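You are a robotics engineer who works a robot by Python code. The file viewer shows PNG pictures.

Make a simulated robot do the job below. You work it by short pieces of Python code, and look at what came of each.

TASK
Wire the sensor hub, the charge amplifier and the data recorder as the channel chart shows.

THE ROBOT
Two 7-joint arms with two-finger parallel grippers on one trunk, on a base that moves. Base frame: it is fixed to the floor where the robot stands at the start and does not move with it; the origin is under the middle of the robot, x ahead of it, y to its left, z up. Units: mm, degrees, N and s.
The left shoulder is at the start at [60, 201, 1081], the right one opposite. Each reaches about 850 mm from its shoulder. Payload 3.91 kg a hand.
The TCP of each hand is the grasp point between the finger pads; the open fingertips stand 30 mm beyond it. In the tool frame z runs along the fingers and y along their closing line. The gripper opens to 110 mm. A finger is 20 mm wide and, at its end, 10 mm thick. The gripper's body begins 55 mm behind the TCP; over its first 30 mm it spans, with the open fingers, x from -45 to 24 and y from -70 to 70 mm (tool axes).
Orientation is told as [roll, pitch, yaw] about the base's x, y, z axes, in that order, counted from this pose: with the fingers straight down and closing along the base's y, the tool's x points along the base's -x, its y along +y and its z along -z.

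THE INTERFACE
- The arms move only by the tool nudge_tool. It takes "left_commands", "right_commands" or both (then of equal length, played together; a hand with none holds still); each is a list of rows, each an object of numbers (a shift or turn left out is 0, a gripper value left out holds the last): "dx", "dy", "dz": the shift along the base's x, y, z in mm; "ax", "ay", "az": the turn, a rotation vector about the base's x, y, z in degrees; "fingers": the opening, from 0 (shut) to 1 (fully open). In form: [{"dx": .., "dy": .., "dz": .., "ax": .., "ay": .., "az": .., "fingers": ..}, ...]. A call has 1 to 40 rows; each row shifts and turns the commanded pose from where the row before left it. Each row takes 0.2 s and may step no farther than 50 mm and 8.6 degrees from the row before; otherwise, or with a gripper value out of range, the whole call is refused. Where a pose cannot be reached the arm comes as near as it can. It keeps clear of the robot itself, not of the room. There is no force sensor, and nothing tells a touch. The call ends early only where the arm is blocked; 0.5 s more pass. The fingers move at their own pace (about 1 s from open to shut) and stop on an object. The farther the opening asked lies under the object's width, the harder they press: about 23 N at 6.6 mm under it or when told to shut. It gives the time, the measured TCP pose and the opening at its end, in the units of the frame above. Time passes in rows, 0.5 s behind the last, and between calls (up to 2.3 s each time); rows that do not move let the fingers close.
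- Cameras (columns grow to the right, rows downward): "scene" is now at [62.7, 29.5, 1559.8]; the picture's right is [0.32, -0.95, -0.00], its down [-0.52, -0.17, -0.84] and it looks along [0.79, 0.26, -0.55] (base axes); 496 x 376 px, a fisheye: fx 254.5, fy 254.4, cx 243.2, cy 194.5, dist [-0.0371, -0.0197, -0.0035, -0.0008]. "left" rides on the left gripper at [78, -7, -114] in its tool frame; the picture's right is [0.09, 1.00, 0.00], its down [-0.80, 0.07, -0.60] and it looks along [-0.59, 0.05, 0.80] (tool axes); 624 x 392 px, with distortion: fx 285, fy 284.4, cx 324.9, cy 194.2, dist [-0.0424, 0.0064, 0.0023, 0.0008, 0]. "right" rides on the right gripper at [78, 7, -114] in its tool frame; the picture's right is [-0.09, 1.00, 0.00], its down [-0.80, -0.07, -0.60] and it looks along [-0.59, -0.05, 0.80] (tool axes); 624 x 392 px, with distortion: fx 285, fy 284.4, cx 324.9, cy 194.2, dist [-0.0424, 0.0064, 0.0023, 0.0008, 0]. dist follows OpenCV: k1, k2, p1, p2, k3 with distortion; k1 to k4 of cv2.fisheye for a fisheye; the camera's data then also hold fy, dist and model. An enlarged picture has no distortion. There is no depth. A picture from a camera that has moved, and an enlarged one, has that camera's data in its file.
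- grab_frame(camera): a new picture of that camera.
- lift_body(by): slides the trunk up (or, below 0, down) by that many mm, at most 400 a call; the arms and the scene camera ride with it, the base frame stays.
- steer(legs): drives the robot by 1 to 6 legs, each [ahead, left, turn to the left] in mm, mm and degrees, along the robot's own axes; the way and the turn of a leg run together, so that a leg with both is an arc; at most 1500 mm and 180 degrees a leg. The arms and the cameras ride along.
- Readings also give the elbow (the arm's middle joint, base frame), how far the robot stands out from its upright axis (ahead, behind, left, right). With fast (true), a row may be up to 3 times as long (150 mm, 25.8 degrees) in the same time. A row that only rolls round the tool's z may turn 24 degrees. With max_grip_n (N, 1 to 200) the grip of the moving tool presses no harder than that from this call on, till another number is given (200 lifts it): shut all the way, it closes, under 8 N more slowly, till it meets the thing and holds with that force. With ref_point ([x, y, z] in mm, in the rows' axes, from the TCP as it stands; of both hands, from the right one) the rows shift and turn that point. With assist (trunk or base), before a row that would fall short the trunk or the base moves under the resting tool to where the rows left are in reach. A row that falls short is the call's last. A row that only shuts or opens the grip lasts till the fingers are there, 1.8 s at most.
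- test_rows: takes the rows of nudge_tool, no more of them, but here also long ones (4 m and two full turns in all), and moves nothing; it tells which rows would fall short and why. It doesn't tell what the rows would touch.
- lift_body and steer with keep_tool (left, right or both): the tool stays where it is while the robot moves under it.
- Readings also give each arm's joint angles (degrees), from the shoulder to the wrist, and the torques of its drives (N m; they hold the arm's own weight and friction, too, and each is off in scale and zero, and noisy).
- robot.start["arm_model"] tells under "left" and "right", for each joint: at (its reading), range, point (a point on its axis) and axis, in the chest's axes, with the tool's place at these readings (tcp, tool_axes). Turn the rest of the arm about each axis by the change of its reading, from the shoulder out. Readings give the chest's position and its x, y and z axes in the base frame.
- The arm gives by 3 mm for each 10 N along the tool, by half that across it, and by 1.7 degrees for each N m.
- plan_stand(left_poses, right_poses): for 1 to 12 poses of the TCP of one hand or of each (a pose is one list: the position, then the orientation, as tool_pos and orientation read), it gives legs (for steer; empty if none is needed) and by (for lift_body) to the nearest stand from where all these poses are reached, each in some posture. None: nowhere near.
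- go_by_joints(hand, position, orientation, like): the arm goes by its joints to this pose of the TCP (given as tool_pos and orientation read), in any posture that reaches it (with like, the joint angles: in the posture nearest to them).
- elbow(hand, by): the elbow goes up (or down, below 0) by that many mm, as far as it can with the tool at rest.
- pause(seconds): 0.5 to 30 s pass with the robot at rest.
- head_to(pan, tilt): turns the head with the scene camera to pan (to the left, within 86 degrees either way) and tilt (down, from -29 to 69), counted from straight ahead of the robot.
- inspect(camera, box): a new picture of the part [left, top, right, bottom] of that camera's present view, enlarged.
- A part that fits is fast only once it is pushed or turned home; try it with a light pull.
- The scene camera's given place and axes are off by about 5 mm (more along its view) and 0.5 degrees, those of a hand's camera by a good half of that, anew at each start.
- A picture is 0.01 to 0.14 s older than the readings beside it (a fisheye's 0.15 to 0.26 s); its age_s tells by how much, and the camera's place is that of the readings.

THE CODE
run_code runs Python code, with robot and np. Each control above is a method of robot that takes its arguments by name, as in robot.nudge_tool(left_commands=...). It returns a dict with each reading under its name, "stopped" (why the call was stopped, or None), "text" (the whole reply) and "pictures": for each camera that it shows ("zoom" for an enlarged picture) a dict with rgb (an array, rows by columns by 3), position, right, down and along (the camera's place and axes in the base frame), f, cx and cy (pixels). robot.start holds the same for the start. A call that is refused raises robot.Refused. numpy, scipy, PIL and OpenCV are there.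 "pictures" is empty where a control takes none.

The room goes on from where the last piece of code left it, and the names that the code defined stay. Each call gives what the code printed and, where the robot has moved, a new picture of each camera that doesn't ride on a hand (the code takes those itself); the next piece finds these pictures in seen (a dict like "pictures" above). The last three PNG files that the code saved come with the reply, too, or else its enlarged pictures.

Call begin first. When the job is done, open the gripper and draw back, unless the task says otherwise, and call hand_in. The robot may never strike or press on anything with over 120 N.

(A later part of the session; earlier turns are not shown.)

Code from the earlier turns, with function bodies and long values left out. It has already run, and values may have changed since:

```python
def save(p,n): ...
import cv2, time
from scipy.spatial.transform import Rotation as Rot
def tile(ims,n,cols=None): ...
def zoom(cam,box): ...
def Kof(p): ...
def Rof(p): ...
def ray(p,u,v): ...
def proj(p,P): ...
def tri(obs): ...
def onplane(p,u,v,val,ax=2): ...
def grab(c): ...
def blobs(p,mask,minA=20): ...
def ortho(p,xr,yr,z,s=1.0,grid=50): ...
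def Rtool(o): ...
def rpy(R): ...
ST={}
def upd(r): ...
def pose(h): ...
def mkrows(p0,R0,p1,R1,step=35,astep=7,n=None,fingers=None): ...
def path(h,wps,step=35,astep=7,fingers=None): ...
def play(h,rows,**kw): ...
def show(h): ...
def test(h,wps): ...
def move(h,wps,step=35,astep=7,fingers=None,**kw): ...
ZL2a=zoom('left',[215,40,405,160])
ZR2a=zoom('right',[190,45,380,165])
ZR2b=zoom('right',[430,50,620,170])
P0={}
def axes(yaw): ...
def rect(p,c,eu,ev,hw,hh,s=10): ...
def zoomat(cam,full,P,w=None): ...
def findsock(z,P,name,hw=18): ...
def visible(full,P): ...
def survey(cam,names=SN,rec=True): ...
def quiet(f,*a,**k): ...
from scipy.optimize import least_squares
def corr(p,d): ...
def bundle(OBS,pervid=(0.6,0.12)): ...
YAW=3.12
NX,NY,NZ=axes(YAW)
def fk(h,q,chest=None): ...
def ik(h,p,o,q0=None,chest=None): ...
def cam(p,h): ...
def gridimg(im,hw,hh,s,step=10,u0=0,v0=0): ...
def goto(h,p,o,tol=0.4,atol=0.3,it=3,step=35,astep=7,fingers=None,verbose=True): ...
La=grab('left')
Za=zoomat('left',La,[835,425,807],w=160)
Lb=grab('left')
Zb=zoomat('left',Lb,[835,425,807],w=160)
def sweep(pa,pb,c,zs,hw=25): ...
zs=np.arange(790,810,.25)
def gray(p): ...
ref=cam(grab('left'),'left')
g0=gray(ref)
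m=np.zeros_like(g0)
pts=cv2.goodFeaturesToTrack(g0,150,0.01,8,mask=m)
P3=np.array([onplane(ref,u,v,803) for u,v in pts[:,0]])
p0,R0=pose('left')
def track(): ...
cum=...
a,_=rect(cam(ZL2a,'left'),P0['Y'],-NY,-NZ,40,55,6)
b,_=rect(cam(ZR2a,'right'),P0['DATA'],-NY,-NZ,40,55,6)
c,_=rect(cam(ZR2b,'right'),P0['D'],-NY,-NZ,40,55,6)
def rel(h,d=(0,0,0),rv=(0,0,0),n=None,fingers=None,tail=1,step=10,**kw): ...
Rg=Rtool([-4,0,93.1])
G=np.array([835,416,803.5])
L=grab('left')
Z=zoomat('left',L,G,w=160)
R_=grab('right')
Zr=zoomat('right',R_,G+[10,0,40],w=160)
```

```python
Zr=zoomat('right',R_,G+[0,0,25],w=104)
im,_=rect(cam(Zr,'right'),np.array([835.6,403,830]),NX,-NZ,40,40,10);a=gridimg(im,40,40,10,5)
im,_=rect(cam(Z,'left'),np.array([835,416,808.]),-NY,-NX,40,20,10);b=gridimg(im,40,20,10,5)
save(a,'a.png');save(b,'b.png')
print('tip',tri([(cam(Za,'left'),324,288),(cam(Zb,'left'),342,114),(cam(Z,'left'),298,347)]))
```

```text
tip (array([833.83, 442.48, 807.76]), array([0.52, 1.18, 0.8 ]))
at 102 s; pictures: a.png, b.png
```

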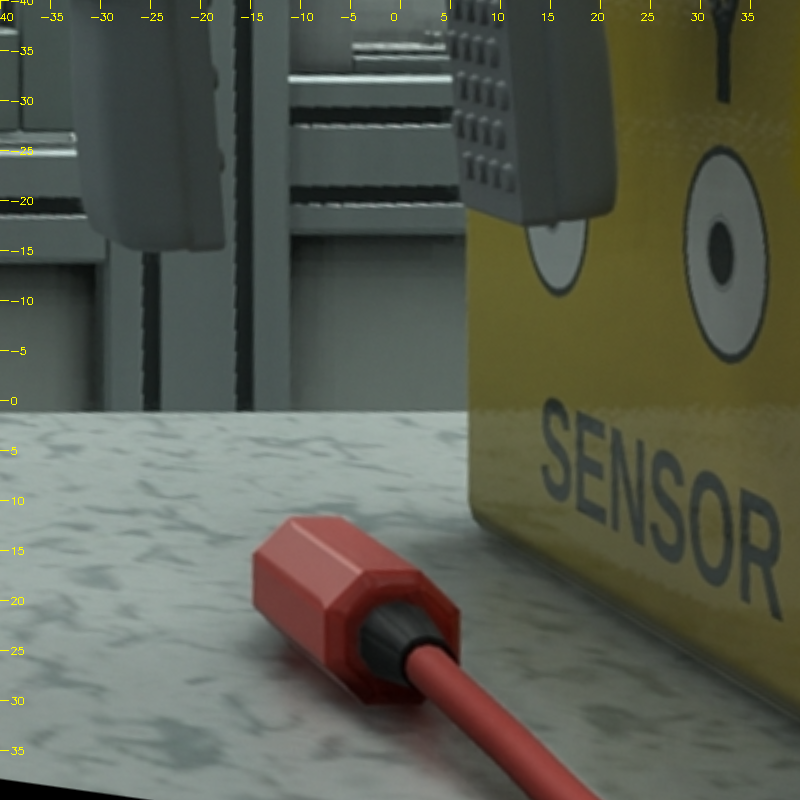

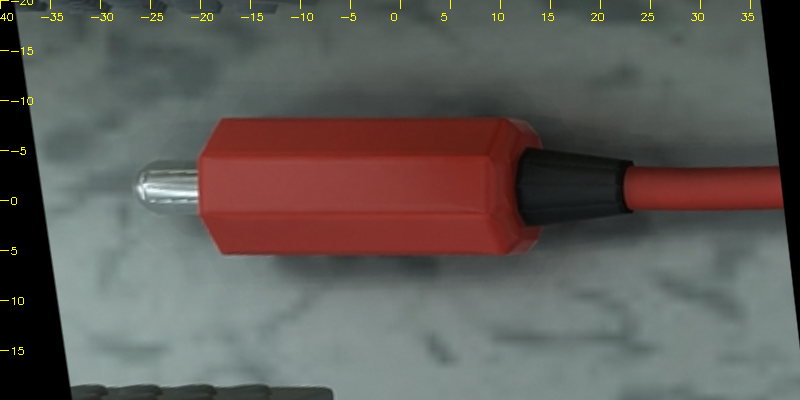

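```python
rel('left',[2.6,-0.7,-36],tail=0);rel('left',[0.5,0,-7.5],n=2,tail=2);show('left')
def pics(h,P,w=130,ow=104,name='a.png'):
    o='right' if h=='left' else 'left'
    F=grab(h);Z=zoomat(h,F,P,w=w);G_=grab(o);Zo=zoomat(o,G_,P,w=ow)
    return F,Z,G_,Zo
F,Z,R_,Zr=pics('left',G+[0,0,8])
im,_=rect(cam(Zr,'right'),np.array([835.6,403,830]),NX,-NZ,40,40,8);a=gridimg(im,40,40,8,5)
tile([Z,a],'a.png')
Zr2=zoomat('right',R_,G+[25,0,80],w=104);save(Zr2['rgb'][::-1,::-1],'b.png')
```

```text
left [833.9 415.6 834.6] [-4.2  0.  93.3] w 28.4 j [ -5.3  44.3 -23.2  76.1  -3.8  53.7  83.7] el [ 553.4  369.8 1203.9] t 104.8
at 105 s; pictures: scene, a.png, b.png
```

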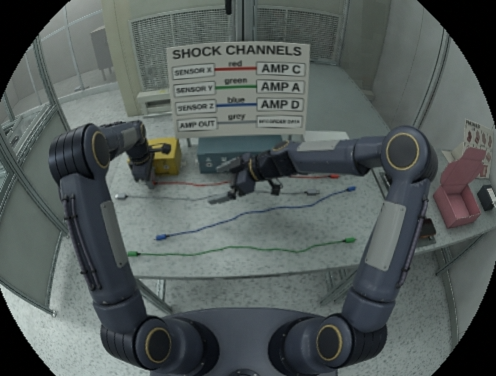

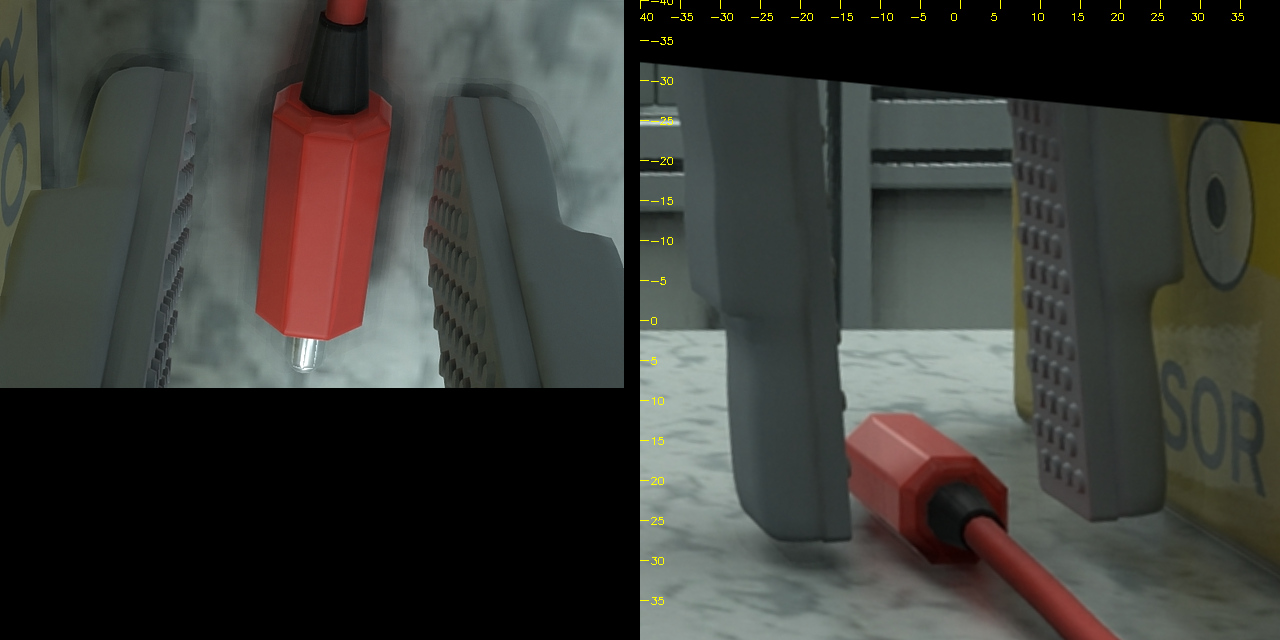

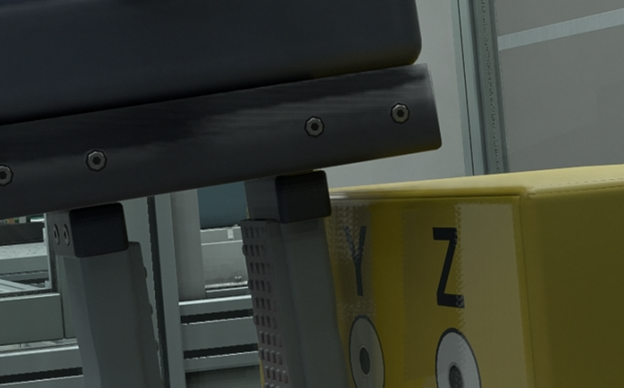

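```python
rel('left',[-0.6,0,-1.6],tail=2)
rel('left',fingers=0,tail=3);show('left')
F,Z,R_,Zr=pics('left',G+[0,0,8])
im,_=rect(cam(Zr,'right'),np.array([835.6,403,830]),NX,-NZ,40,40,8);a=gridimg(im,40,40,8,5)
rel('left',[-3,0,12],tail=0);rel('left',[-22,0,25],tail=1);show('left')
F,Z2,R_,Zr=pics('left',G+[-25,0,45])
tile([Z,a,Z2,Zr],'a.png',2)
```

```text
left [834.2 415.8 833. ] [-4.2  0.  93.3] w 12.5 j [ -5.2  44.4 -23.2  76.1  -3.8  53.7  83.6] el [ 554.1  369.7 1208. ] t 106.9
left [807.8 415.1 872. ] [-4.2  0.  93.3] w 12.5 j [ -8.4  37.6 -24.6  81.   -5.3  55.9  84.4] el [ 523.3  373.4 1232.8] t 109.1
at 109 s; pictures: scene, a.png
```

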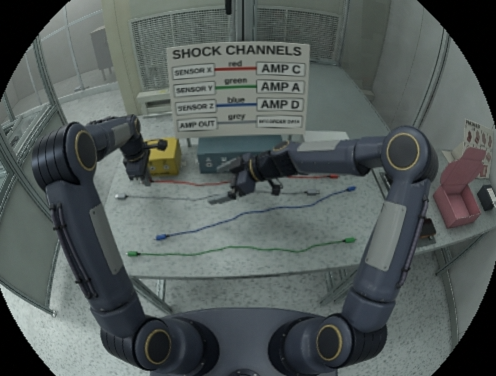

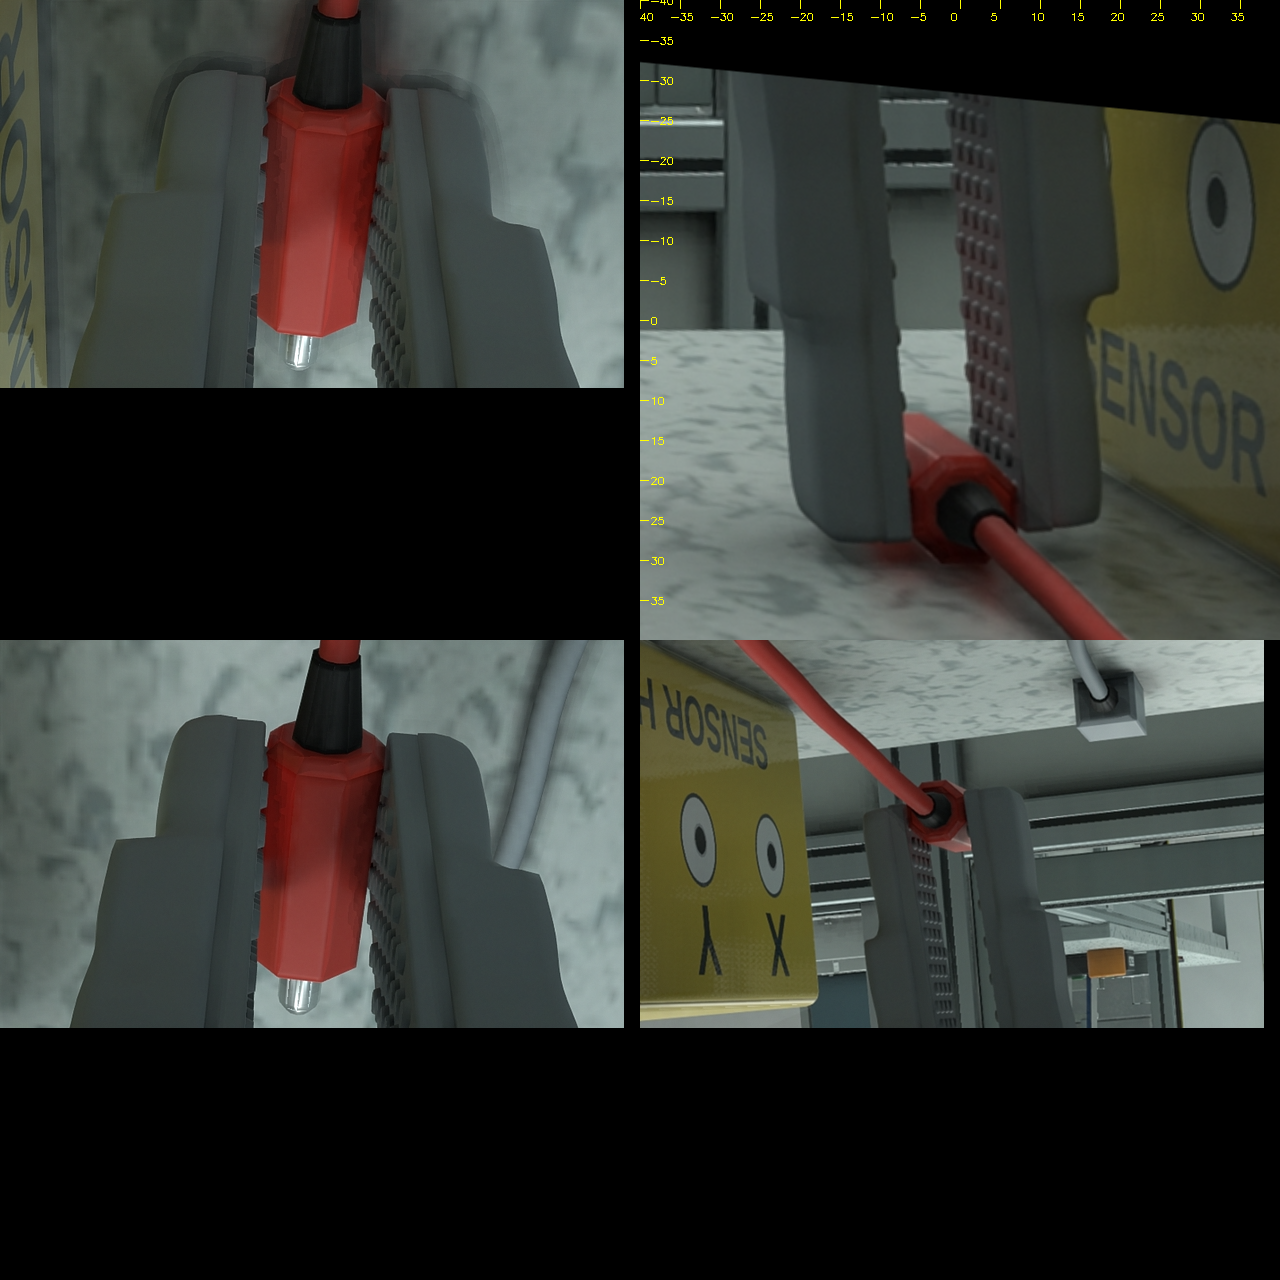

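```python
Ri=Rtool([0,0,YAW])
T=P0['X']-NX*(28+15)+NZ*26.5
goto('left',[800,445,875],Ri,it=0,astep=6)
goto('left',T,Ri,it=0,step=10)
goto('right',[775,280,900],[0,-52,78],it=0)
upd(robot.pause(seconds=0.5))
F,Z,R_,Zr=pics('left',P0['X']-NX*20,w=130,ow=104)
tile([F,Z,R_,Zr],'a.png',2)
```

```text
left [801.6 444.9 873.4] [0.1 0.4 3. ] w 12.5 j [  7.3  36.7  -5.1  76.4 -18.5  64.4  -0.9] el [ 520.8  426.7 1217.1] t 112.9
left [822.7 461.6 872.7] [-0.1 -0.1  3.1] w 12.5 j [  9.   40.3  -4.9  69.5 -17.8  66.7  -3.3] el [ 536.2  427.8 1200.9] t 113.9
right [776.3 280.3 897.8] [ -0.1 -51.8  78.5] w 109.9 j [-20.7  52.3  10.7  86.2  38.9  23.6 -88. ] el [ 575.2  -76.3 1198.9] t 115.3
at 116 s; pictures: scene, a.png
```

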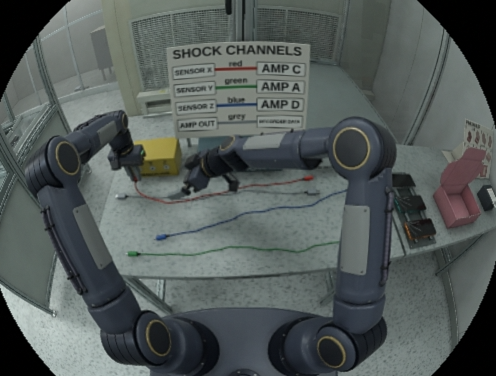

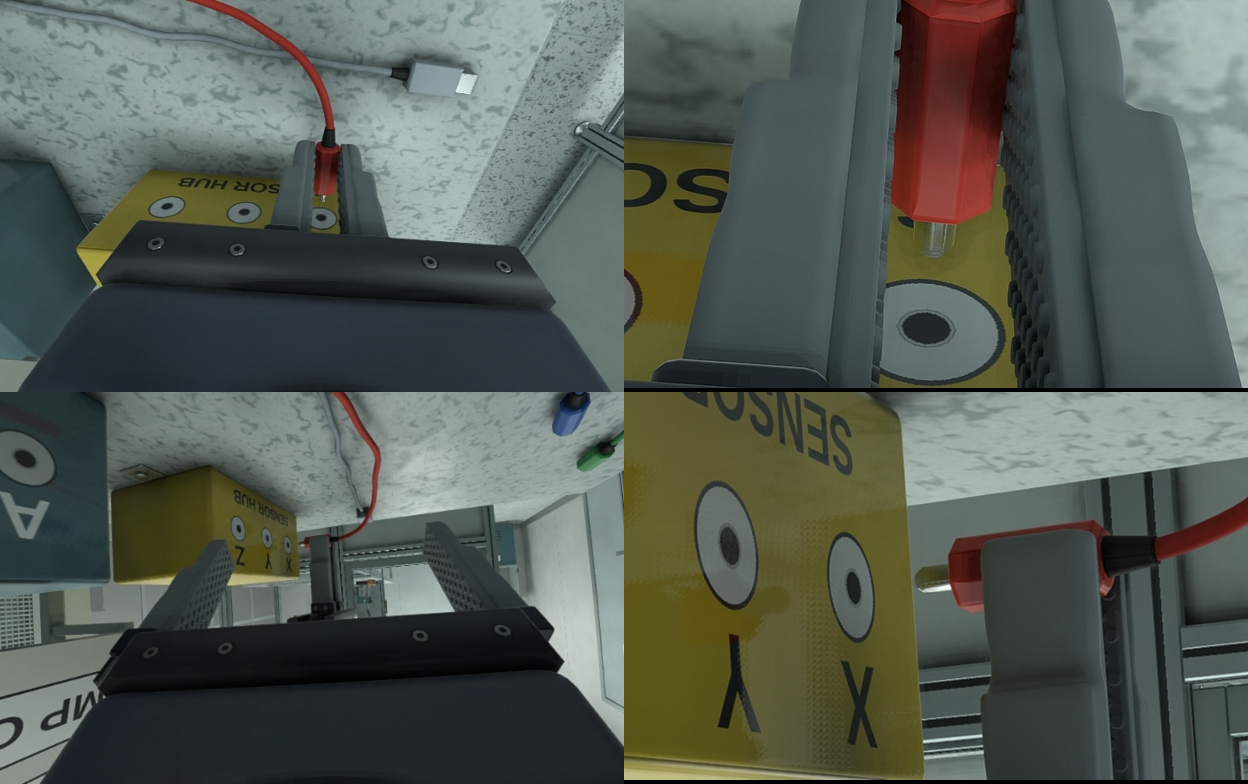

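```python
def anchor(z,h,name,refs=None):
    """shift the camera so that the seen socket falls on its map place"""
    c=cam(z,h);d=findsock(c,P0[name],name,hw=14)
    sq=name in('OUT','DATA','NET')
    if d is None or abs(d['area']-(122 if sq else 34))>(25 if sq else 8):
        print('no good socket in',h,None if d is None else d['area']);return c,None
    o,dr=ray(c,*d['uv']);v=P0[name]-o;sh=v-(v@dr)*dr
    c['position']=c['position']+sh;return c,sh
ANC={}
def align(h,name,back=20,s=14,ref=None,keep=False,pin=(2.75,2.75),body=(6.9,6.9)):
    o='right' if h=='left' else 'left';S=P0[name]
    F,Z,G_,Zo=pics(h,S-NX*back*0.7,w=104,ow=104);ims=[];cs=[]
    for hh,z,e,k in((h,Z,-NY,0),(o,Zo,-NZ,1)):
        if keep and hh==o and hh in ANC:
            c=dict(cam(z,hh));c.update(ANC[hh])
        else:
            c,sh=anchor(z,hh,name);print(hh,'shift',sh)
            if sh is not None: ANC[hh]={a:c[a] for a in('position','right','down','along')}
        cs.append(c)
        hw,hh_=36,14;c0=S-NX*26
        im,_=rect(c,c0,NX,e,hw,hh_,s);im=np.clip(im*1.35,0,255).astype(np.uint8)
        ov=im.copy()
        for y,col in((0,(0,255,255)),(pin[k],(255,0,255)),(-pin[k],(255,0,255)),(body[k],(0,255,0)),(-body[k],(0,255,0))):
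            v=int(round((y+hh_)*s-.5))
            for u in range(0,im.shape[1],16): cv2.line(ov,(u,v),(u+6,v),col)
        for a in range(-60,10,5):
            u=int((a+26+hw)*s);cv2.line(ov,(u,0),(u,10),(255,255,0));cv2.putText(ov,str(a),(u-10,22),0,0.4,(255,255,0))
        u=int((26+hw)*s);cv2.line(ov,(u,0),(u,ov.shape[0]),(255,255,0))
        ims.append(ov)
    tile(ims,'a.png',1);return cs
cs=align('left','X')
```

```text
left shift [-0.28  0.24 -0.22]
right shift [0.29 0.06 0.9 ]
at 116 s; pictures: a.png
```

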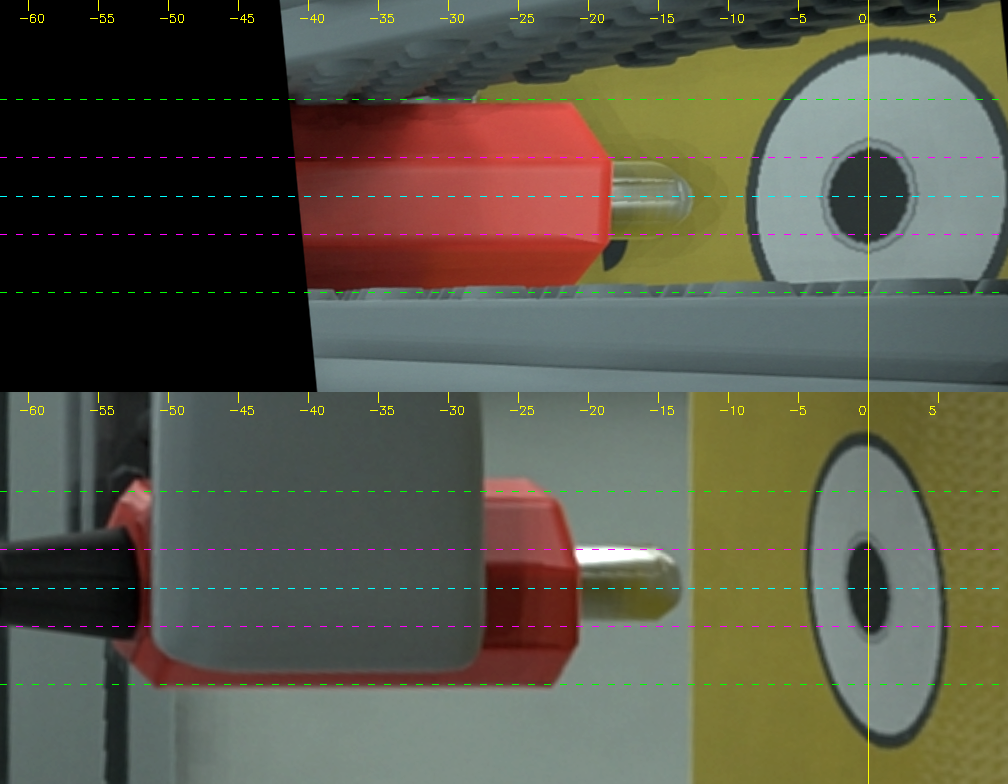

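```python
def adv(h,a,l=0,u=0,step=3,tail=2,**kw): return rel(h,a*NX+l*NY+u*NZ,step=step,tail=tail,**kw)
adv('left',10,0,-0.3);show('left');print(ST['left_joint torques'])
cs=align('left','X',back=15)
```

```text
left [832.9 459.8 871. ] [-0.1 -0.1  3.1] w 12.5 j [  8.9  42.   -4.8  66.8 -17.6  67.7  -3.5] el [ 546.5  425.1 1196.5] t 117.1
[-5.61, -15.58, 1.3, -5.47, -0.01, -0.01, 0.01]
left shift [0.15 0.81 0.21]
right shift [0.34 0.06 0.97]
at 117 s; pictures: scene, a.png
```

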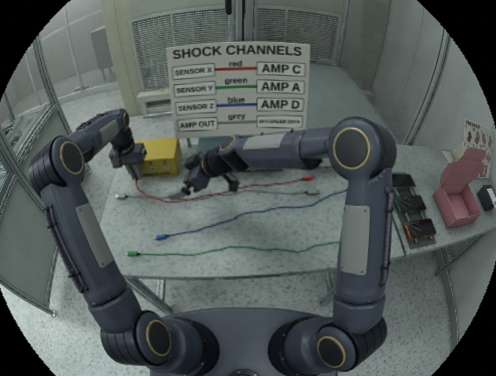

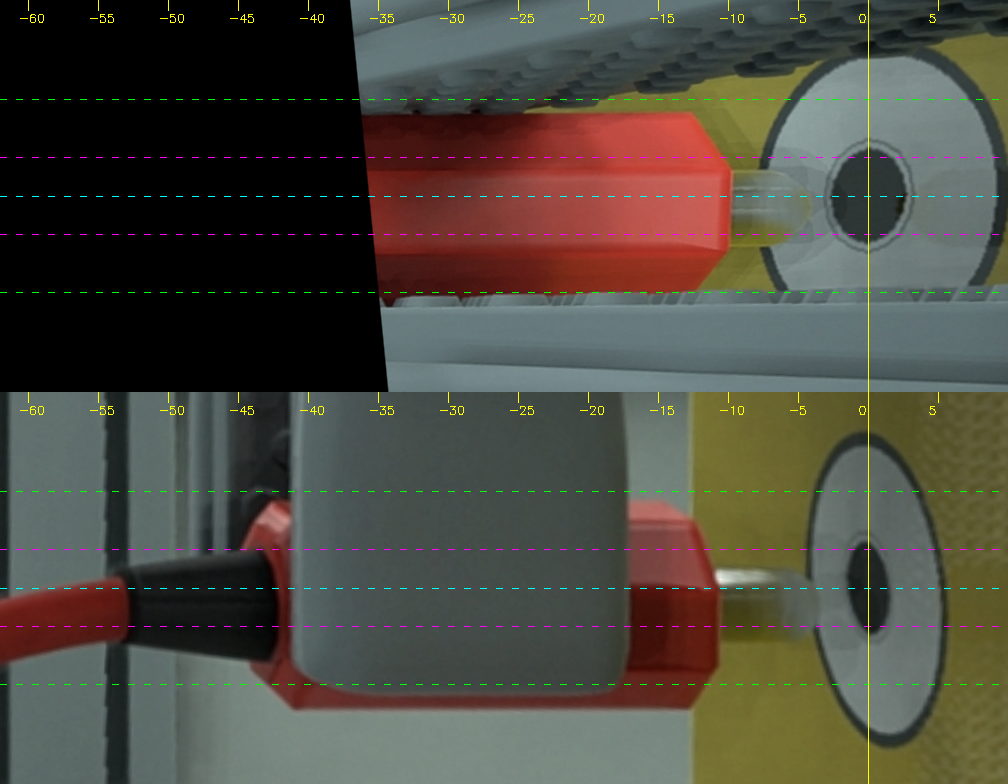

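```python
adv('left',1,0.7,1.2);show('left');print(ST['left_joint torques'])
cs=align('left','X',back=15,keep=True)
```

```text
left [834.1 461.4 871.6] [-0.1 -0.1  3.1] w 12.5 j [  9.   42.2  -4.8  66.1 -17.6  68.1  -3.6] el [ 546.   427.5 1194.9] t 117.8
[-5.84, -15.44, 1.08, -5.35, -0.01, -0.03, 0.02]
left shift [-0.31  0.46 -0.2 ]
at 118 s; pictures: scene, a.png
```

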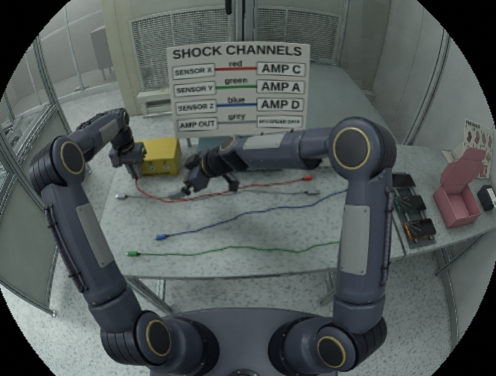

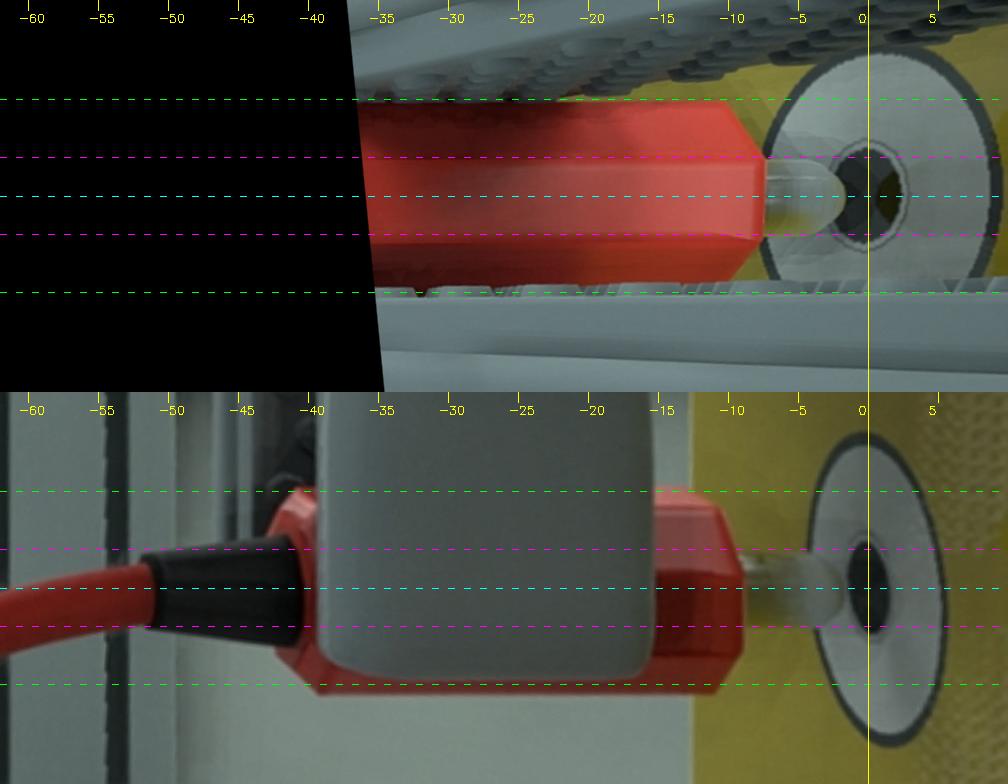

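```python
def jac(h,pt=26.5):
    q=np.array(ST[h+'_joint angles'],float);f=lambda q:(lambda p,R,_:p+pt*R[:,2])(*fk(h,q));p=f(q)
    return np.array([(f(q+np.eye(7)[i]*.01)-p)/np.radians(.01)/1000 for i in range(7)])
def tq(h): return np.array(ST[h+'_joint torques'],float)
def force(h,t0):
    w=np.array([.3,.3,.4,.5,2,2,0.]);F=np.linalg.lstsq(jac(h)*w[:,None],(tq(h)-t0)*w,rcond=None)[0]
    return np.array([F@NX,F@NY,F@NZ])
def push(h,steps,t0,fmax=22):
    for a in steps:
        r=adv(h,a,step=1.0);F=force(h,t0);p=pose(h)[0]
        print(a,'n,t,z',np.array([p@NX,p@NY,p[2]]),ST[h+'_orientation'],'F',F,'dtq',tq(h)-t0,'w',ST[h+'_width'])
        if r['stopped'] or np.linalg.norm(F)>fmax: break
t0=tq('left')
push('left',[2,2,2,2],t0,fmax=16)
cs=align('left','X',back=15,keep=True)
```

```text
2 n,t,z [859.59 415.53 870.7 ] [-0.1, -0.1, 3.1] F [0.04 0.02 0.3 ] dtq [ 0.06 -0.17  0.07 -0.11  0.   -0.01 -0.02] w 12.5
2 n,t,z [862.3  415.58 871.5 ] [-0.1, 0.0, 3.2] F [ 1.32 -0.53 -0.54] dtq [-0.45  0.84  0.45 -0.53  0.12 -0.27 -0.03] w 12.5
2 n,t,z [864.02 415.99 872.8 ] [0.1, 0.3, 3.2] F [ 4.35 -0.85 -0.52] dtq [-0.92  0.56  0.88 -1.44  0.25 -0.97 -0.06] w 12.5
2 n,t,z [864.58 415.26 872.8 ] [-0.2, 0.6, 3.3] F [ 6.75 -0.65  1.13] dtq [-1.45 -0.4   1.19 -2.75  0.25 -1.52 -0.05] w 12.5
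no good socket in left 47.18
left shift None
at 121 s; pictures: scene, a.png
```

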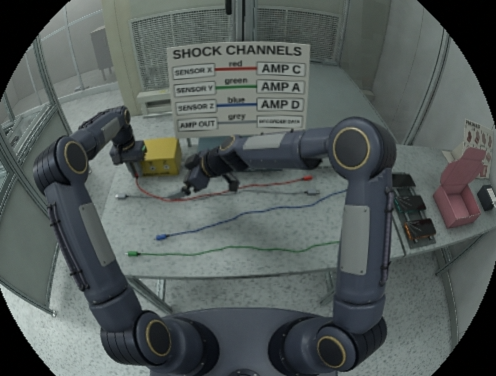

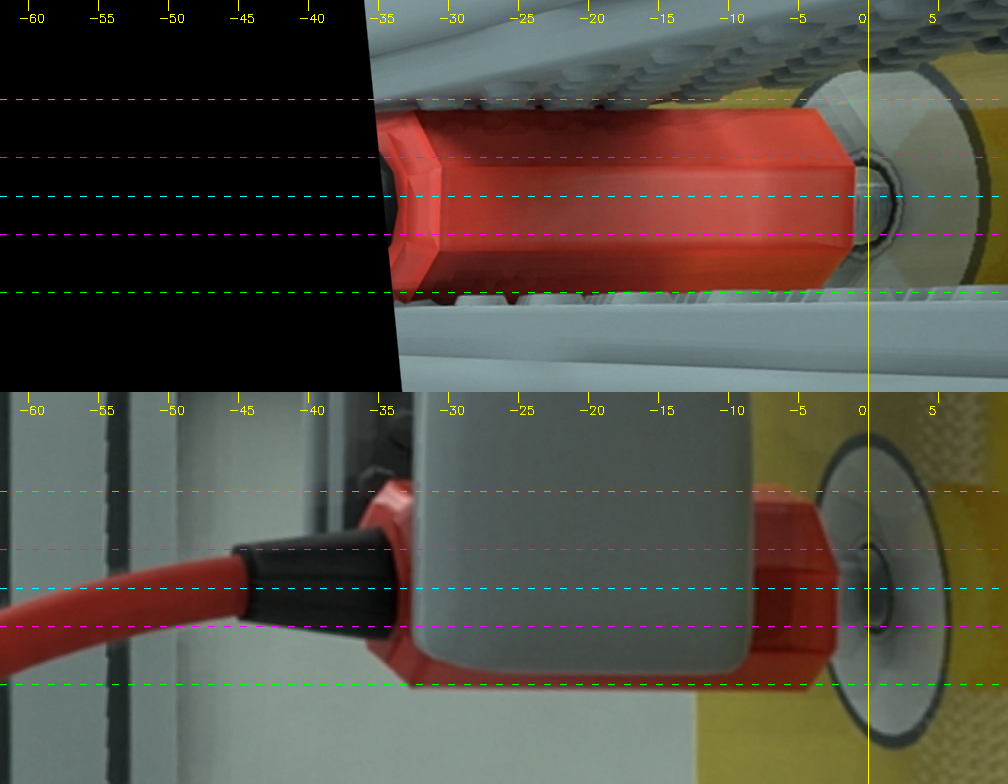

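```python
push('left',[1.5]*6,t0,fmax=19)
cs=align('left','X',back=15,keep=True)
```

```text
1.5 n,t,z [866.51 415.65 871.9 ] [-0.1, 0.7, 3.2] F [ 8.28 -0.67  0.94] dtq [-1.65 -0.57  1.39 -3.06  0.28 -1.88 -0.03] w 12.5
1.5 n,t,z [866.02 415.98 872.3 ] [-0.1, 0.7, 3.2] F [10.34 -0.68 -0.8 ] dtq [-1.68  0.37  1.55 -3.35  0.31 -2.35 -0.06] w 12.5
1.5 n,t,z [866.12 415.98 872.3 ] [0.0, 0.8, 3.3] F [10.51 -0.82 -0.91] dtq [-1.82  0.19  1.48 -3.2   0.35 -2.4  -0.06] w 12.5
1.5 n,t,z [869.58 414.99 872.1 ] [0.0, 0.6, 3.1] F [ 8.23 -0.85 -0.45] dtq [-1.61 -0.05  1.23 -2.46  0.32 -1.88 -0.03] w 12.5
1.5 n,t,z [869.69 415.28 872.9 ] [0.0, 0.6, 3.1] F [ 8.39 -0.85 -0.68] dtq [-1.58  0.21  1.15 -2.57  0.33 -1.91 -0.06] w 12.5
1.5 n,t,z [869.82 415.77 872.2 ] [-0.2, 0.9, 3.2] F [11.45 -0.85  0.12] dtq [-2.24 -0.12  1.69 -3.9   0.37 -2.6  -0.06] w 12.5
no good socket in left 76.02
left shift None
at 127 s; pictures: scene, a.png
```

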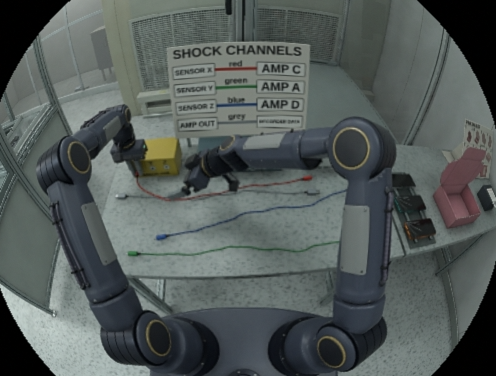

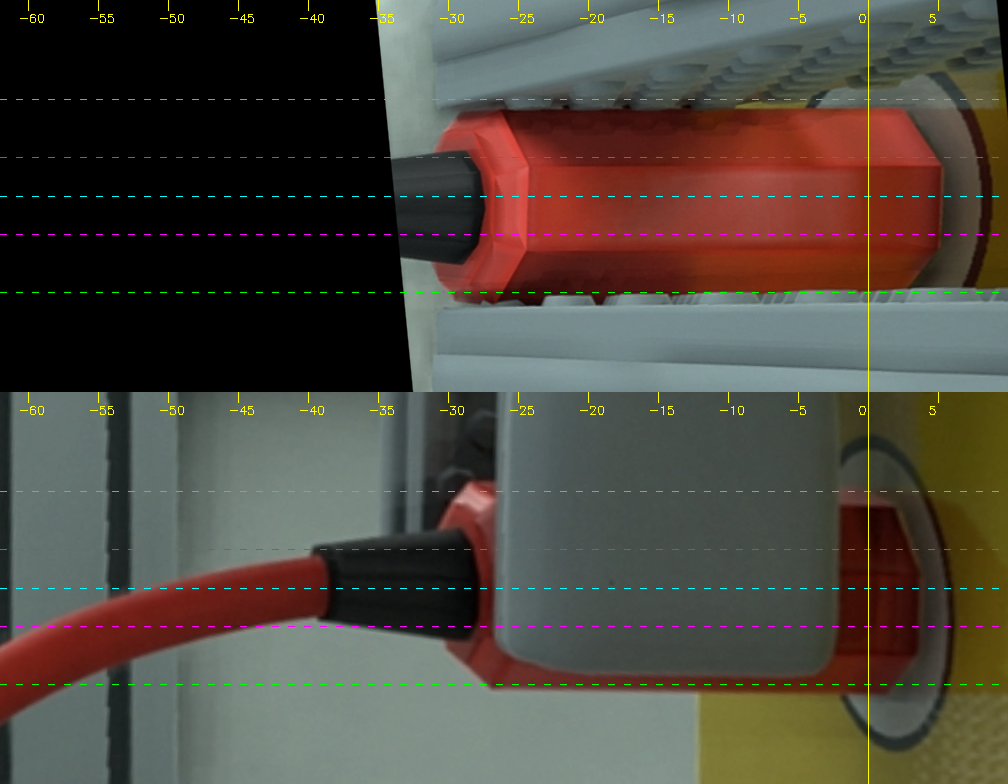

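```python
def side(h,name,s=10):
    o='right' if h=='left' else 'left';S=P0[name];G_=grab(o);z=zoomat(o,G_,S-NX*12,w=104)
    c=dict(cam(z,o));c.update(ANC[o]);im,_=rect(c,S-NX*18,NX,-NZ,30,13,s)
    im=np.clip(im*1.35,0,255).astype(np.uint8);return gridimg(im,30,13,s,5,u0=-18)
v=[side('left','X')]
push('left',[1.5,1.5],t0,fmax=19);v.append(side('left','X'))
push('left',[-3,-3],t0)
v.append(side('left','X'))
tile(v,'a.png',2)
```

```text
1.5 n,t,z [869.92 415.77 872.2 ] [-0.1, 1.0, 3.2] F [15.09 -0.72 -1.52] dtq [-2.3   0.56  1.94 -4.71  0.41 -3.44 -0.04] w 12.5
1.5 n,t,z [870.02 415.76 872.2 ] [0.0, 1.2, 3.1] F [18.24 -0.5  -1.98] dtq [-2.78  0.65  2.09 -5.63  0.42 -4.17 -0.04] w 12.5
-3 n,t,z [869.92 415.77 872.1 ] [0.1, 0.8, 3.1] F [12.72 -0.89 -1.41] dtq [-2.15  0.09  1.82 -3.53  0.4  -2.92 -0.06] w 12.5
-3 n,t,z [869.61 415.69 871.8 ] [0.0, 0.3, 3.3] F [ 2.67 -2.2   2.23] dtq [-1.88 -0.92  1.43 -1.16  0.52 -0.58 -0.05] w 12.5
at 131 s; pictures: scene, a.png
```

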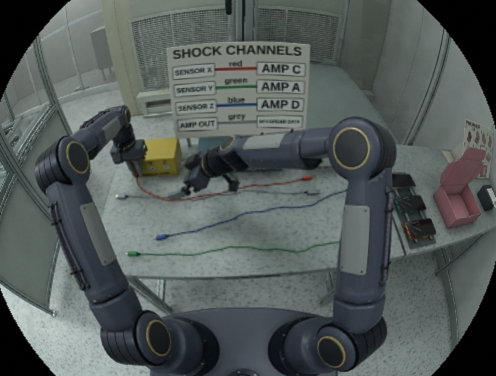

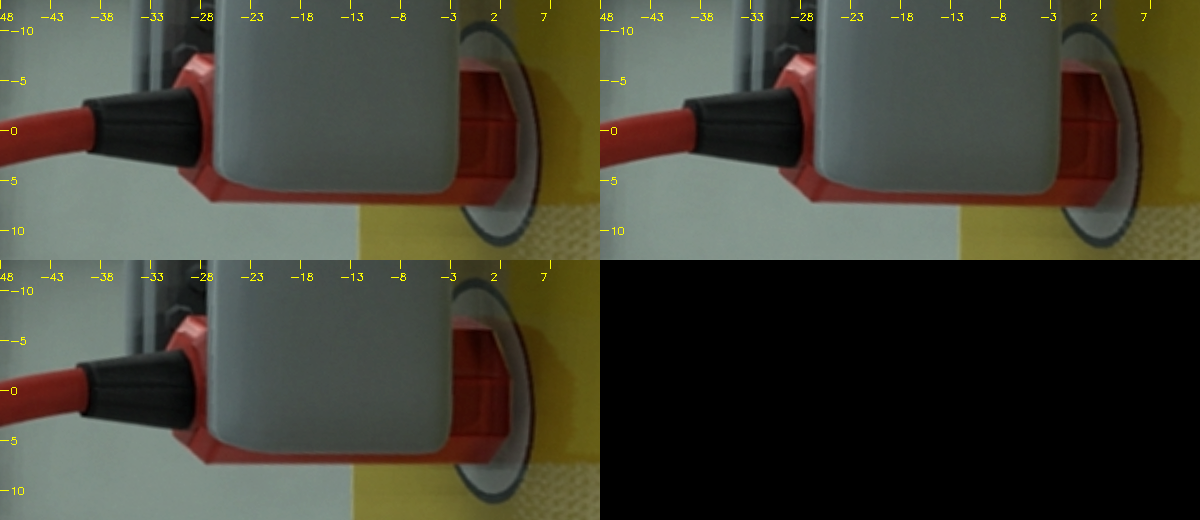

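```python
push('left',[-1.2,-1.0],t0);v=[side('left','X')]
push('left',[1.5],t0)
rel('left',fingers=0.27,tail=2);v.append(side('left','X'))
adv('left',-3,0,30,step=10,tail=0);adv('left',-30,0,25,step=20);show('left')
v.append(side('left','X'))
F=grab('left');v.append(F['rgb'][:260,:600])
tile(v,'a.png',2)
```

```text
-1.2 n,t,z [869.51 415.59 871.7 ] [0.0, 0.1, 3.4] F [-0.   -2.68  0.85] dtq [-1.42  0.04  1.26  0.16  0.58  0.04 -0.1 ] w 12.5
-1.0 n,t,z [869.41 415.6  871.7 ] [0.0, 0.0, 3.4] F [-2.77 -2.98  2.87] dtq [-1.49 -0.75  1.25  0.53  0.6   0.68 -0.08] w 12.5
1.5 n,t,z [869.51 415.59 871.8 ] [0.0, 0.2, 3.4] F [ 1.73 -2.69  2.33] dtq [-1.87 -0.27  1.54 -1.21  0.62 -0.33 -0.1 ] w 12.5
left [815.6 461.  927.8] [ 0.  -0.4  3.3] w 29.6 j [  6.8  35.3  -4.9  68.  -17.6  73.2  -3.3] el [ 513.3  421.6 1220.9] t 136.6
at 137 s; pictures: scene, a.png
```

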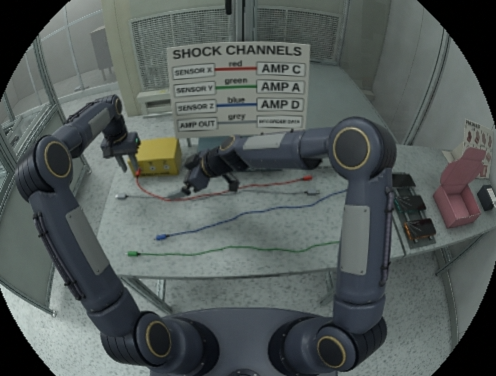

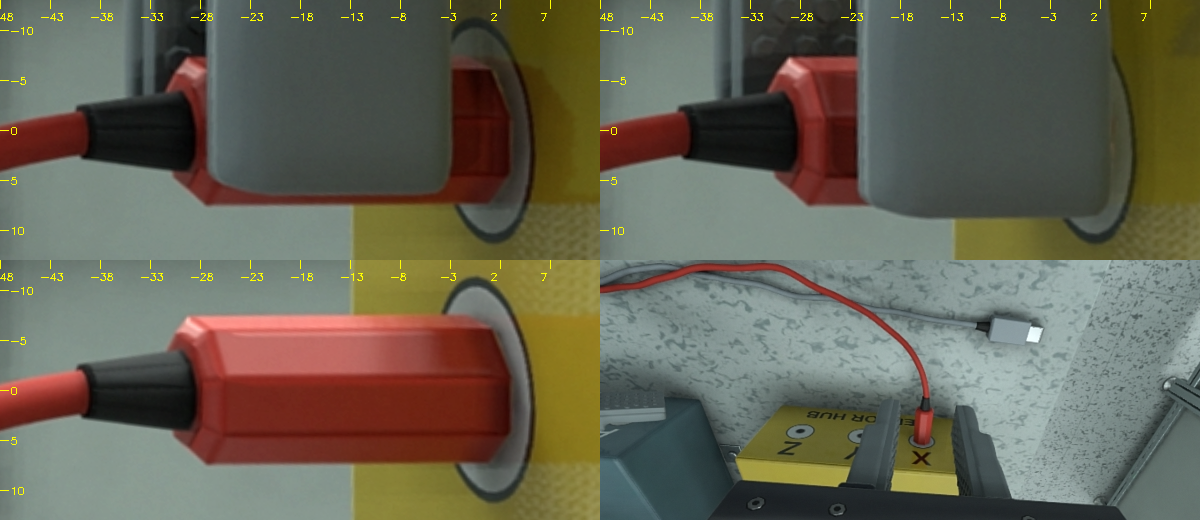

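```python
def overview(name='a.png',box=[85,120,395,300]):
    zs_=[zoom('scene',b) for b in ([85,120,245,280],[235,120,395,280])]
    a=ortho(zs_[0],(480,960),(100,600),806,s=1.2);b=ortho(zs_[1],(480,960),(-400,100),806,s=1.2)
    save(np.hstack([a,b]),name);return zs_
move('right',[([740,100,980],[0,-35,50]),([720,-250,1010],[0,0,0])])
move('left',[([700,520,1020],[0,0,0])])
_=overview()
```

```text
right [ 722.3 -247.6 1010.1] [-0.3 -0.1  0.1] w 109.9 j [-33.2  24.  -59.6  82.3   2.   76.6 -22.7] el [ 436.4 -131.5 1284.6] t 140.5
left [ 700.1  516.5 1017.7] [0.  0.3 0.1] w 29.6 j [ 11.   14.4  -6.   79.  -18.   81.2 -15.1] el [ 399.6  435.5 1273.9] t 142.0
at 142 s; pictures: scene, a.png
```

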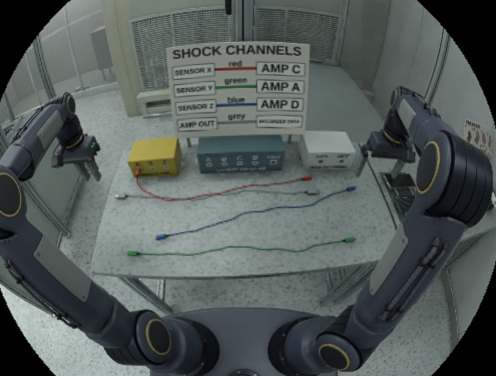

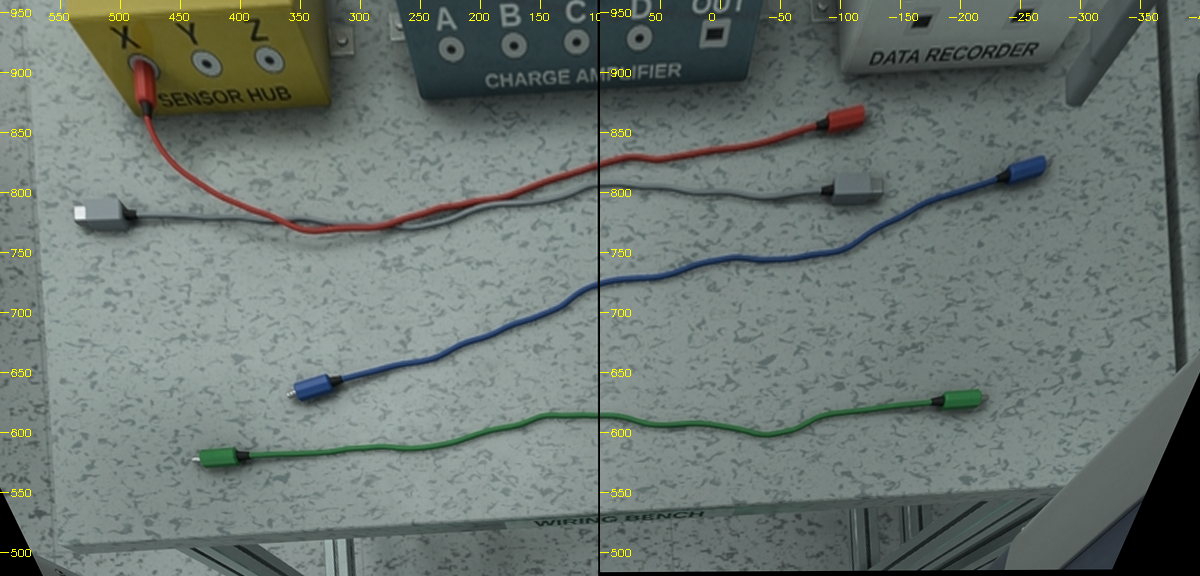

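```python
def repose(h,p,o):
    q,e,el=ik(h,p,o)
    r=upd(robot.go_by_joints(hand=h,position=[float(x) for x in p],orientation=[float(x) for x in o],like=[float(x) for x in q]));show(h);return r
repose('right',[720,-240,1010],[0,0,0])
goto('right',[760,-130,960],[0,0,-88],it=0,fingers=0.4)
goto('right',[797,-108,885],[0,0,-88],it=0)
goto('left',[750,505,960],[0,0,90],it=0,fingers=0.4)
goto('left',[779,507,885],[0,0,90],it=0)
upd(robot.pause(seconds=0.5))
def top(h,C,head,z,w=150,s=10,hw=45,hh=25):
    F=grab(h);C=np.array([C[0],C[1],z],float);Z=zoomat(h,F,C,w=w);a,b,_=axes(head)
    im,_=rect(cam(Z,h),C,a,-b,hw,hh,s);im=np.clip(im*1.2,0,255).astype(np.uint8);im=gridimg(im,hw,hh,s,5)
    cv2.drawMarker(im,(int(hw*s),int(hh*s)),(255,255,0),0,20)
    for u in range(0,im.shape[1],16): cv2.line(im,(u,int(hh*s)),(u+4,int(hh*s)),(0,255,255))
    return im
tile([top('left',[779,507],90,814),top('right',[797,-108],-88,814)],'a.png',1)
```

```text
right [ 720.8 -240.3 1011.5] [0.1 0.1 0.3] w 109.9 j [  3.4  15.5  -5.7  82.8 -18.5  79.2  -5.6] el [ 414.1 -210.  1272.9] t 144.1
right [ 759.1 -129.3  959.3] [ -0.3   0.1 -88.3] w 43.7 j [-15.9  26.  -16.5  85.5 -13.5  70.4  94.5] el [ 466.2 -160.6 1267.7] t 147.1
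right [ 795.2 -109.2  882.6] [  0.2   0.  -88.2] w 43.7 j [-13.5  37.2 -16.1  83.6 -11.9  60.8  95. ] el [ 519.9 -143.4 1238.6] t 148.1
left [748.6 507.1 959.6] [-0.2 -0.1 89.9] w 43.6 j [  3.6  24.4 -17.3  77.  -12.4  72.8  73.4] el [ 458.4  420.5 1261.5] t 151.1
left [779.1 505.3 883.9] [ 0.4  0.  89.8] w 43.6 j [  6.6  34.2 -17.1  75.8 -10.4  64.6  73.1] el [ 508.6  422.6 1226.5] t 152.2
at 153 s; pictures: scene, a.png
```

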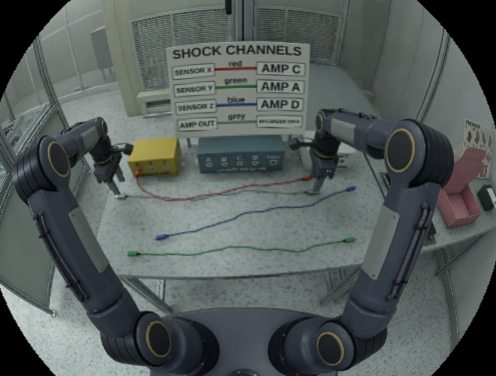

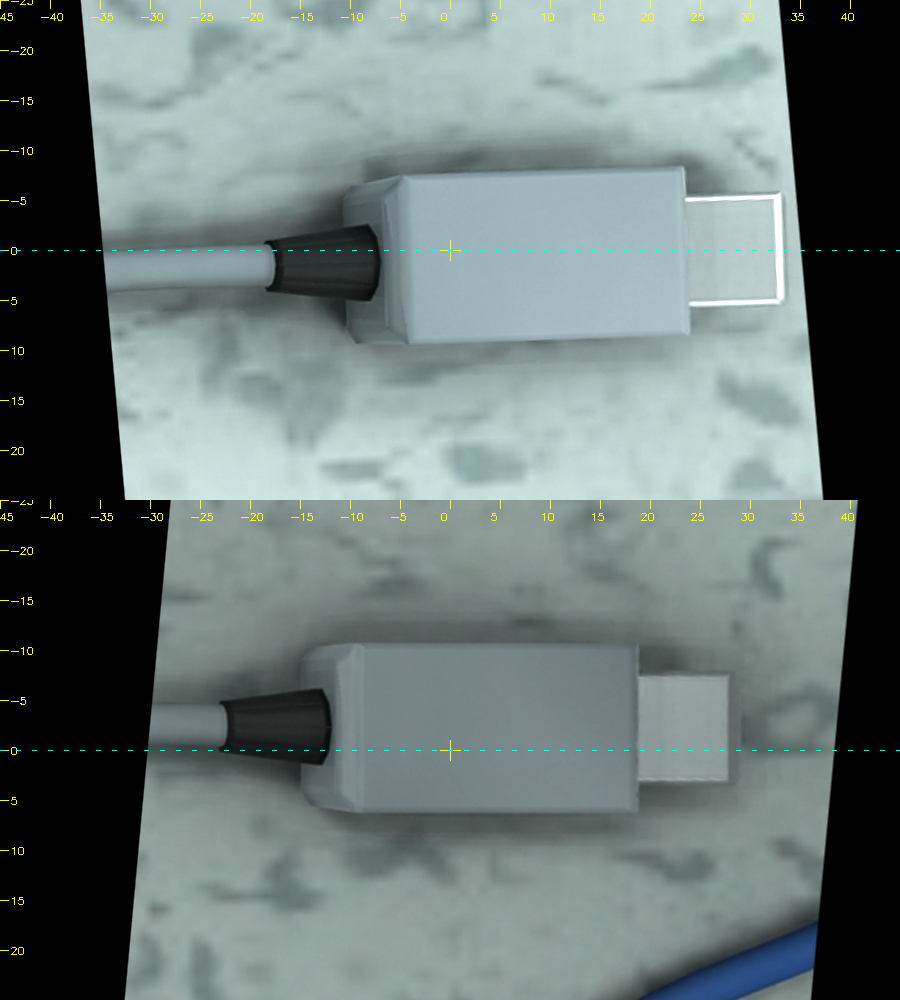

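```python
def descend(h,C,head,z,fingers,roll=0):
    R=Rtool([roll,0,head]);T=np.array([C[0],C[1],z],float)
    goto(h,T-14*R[:,2],R,it=0,step=15,fingers=fingers,verbose=False)
    rel(h,T-pose(h)[0],step=4,tail=2);show(h)
descend('left',[779.7,513],91.3,832,0.3)
descend('right',[799.3,-109],-88,833,0.3)
def own(h,w=150):
    F=grab(h);p,R=pose(h);return zoomat(h,F,p+R[:,2]*24-R[:,0]*6,w=w)
v=[own('left'),own('right')];tile(v,'a.png',2)
```

```text
left [781.2 513.  832.2] [ 0.   0.1 91.3] w 32.6 j [  9.4  38.8 -17.3  77.5  -9.1  57.5  72.9] el [ 527.9  432.1 1207. ] t 154.9
right [ 800.  -110.   831.7] [  0.    0.  -87.7] w 32.6 j [-10.6  42.  -15.   85.1 -12.5  54.2  94.8] el [ 545.4 -142.4 1219. ] t 157.2
at 157 s; pictures: scene, a.png
```

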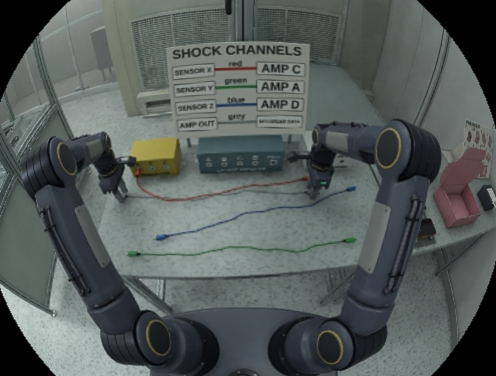

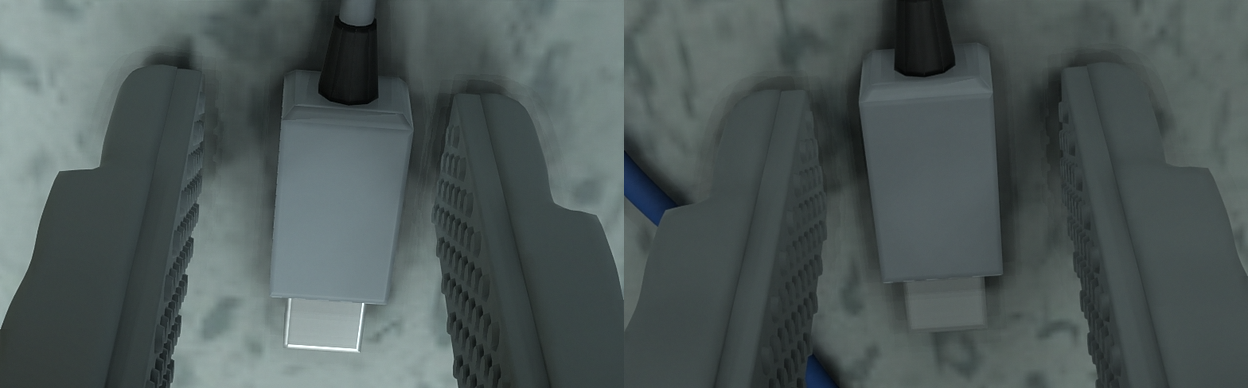

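```python
def both(dl,dr,n,tail=1,fl=None,fr=None):
    def rows(d,f):
        row=dict(zip(('dx','dy','dz'),[float(x)/n for x in d]))
        if f is not None: row['fingers']=f
        return [dict(row) for _ in range(n)]+[{}]*tail
    r=upd(robot.nudge_tool(left_commands=rows(dl,fl),right_commands=rows(dr,fr)));show('left');show('right');return r
both([0,0,0],[0,0,0],1,tail=3,fl=0,fr=0)
both([0,-2,8],[0,2,18],2,tail=0)
both([-75,-4,0],[-15,2,0],8)
_=overview()
```

```text
left [781.1 513.3 832.3] [ 0.   0.1 91.3] w 16.0 j [  9.5  38.8 -17.3  77.4  -9.1  57.6  72.9] el [ 529.1  432.3 1209.1] t 159.0
right [ 799.1 -111.5  832.9] [  0.    0.  -87.7] w 15.9 j [-10.5  41.9 -15.   85.  -12.5  54.3  94.7] el [ 545.4 -142.4 1219. ] t 159.0
left [780.4 508.6 840.8] [ 0.1  0.1 91.2] w 16.0 j [  8.6  38.  -17.4  77.6  -9.2  58.4  73.4] el [ 526.   429.  1212.6] t 159.8
right [ 799.7 -105.6  851.8] [  0.    0.  -87.7] w 15.9 j [-11.7  40.4 -15.   84.2 -12.4  56.9  95.1] el [ 538.7 -139.5 1226.9] t 159.8
left [704.5 505.9 839.8] [ 0.   0.1 91.3] w 16.0 j [  7.8  27.3 -19.8  95.6 -11.8  50.4  72.9] el [ 472.   430.9 1245.7] t 161.7
right [ 784.5 -106.1  850.7] [  0.    0.  -87.7] w 15.9 j [-12.5  38.5 -15.5  88.  -12.8  55.2  95.8] el [ 529.7 -144.1 1234.6] t 161.7
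at 162 s; pictures: scene, a.png
```

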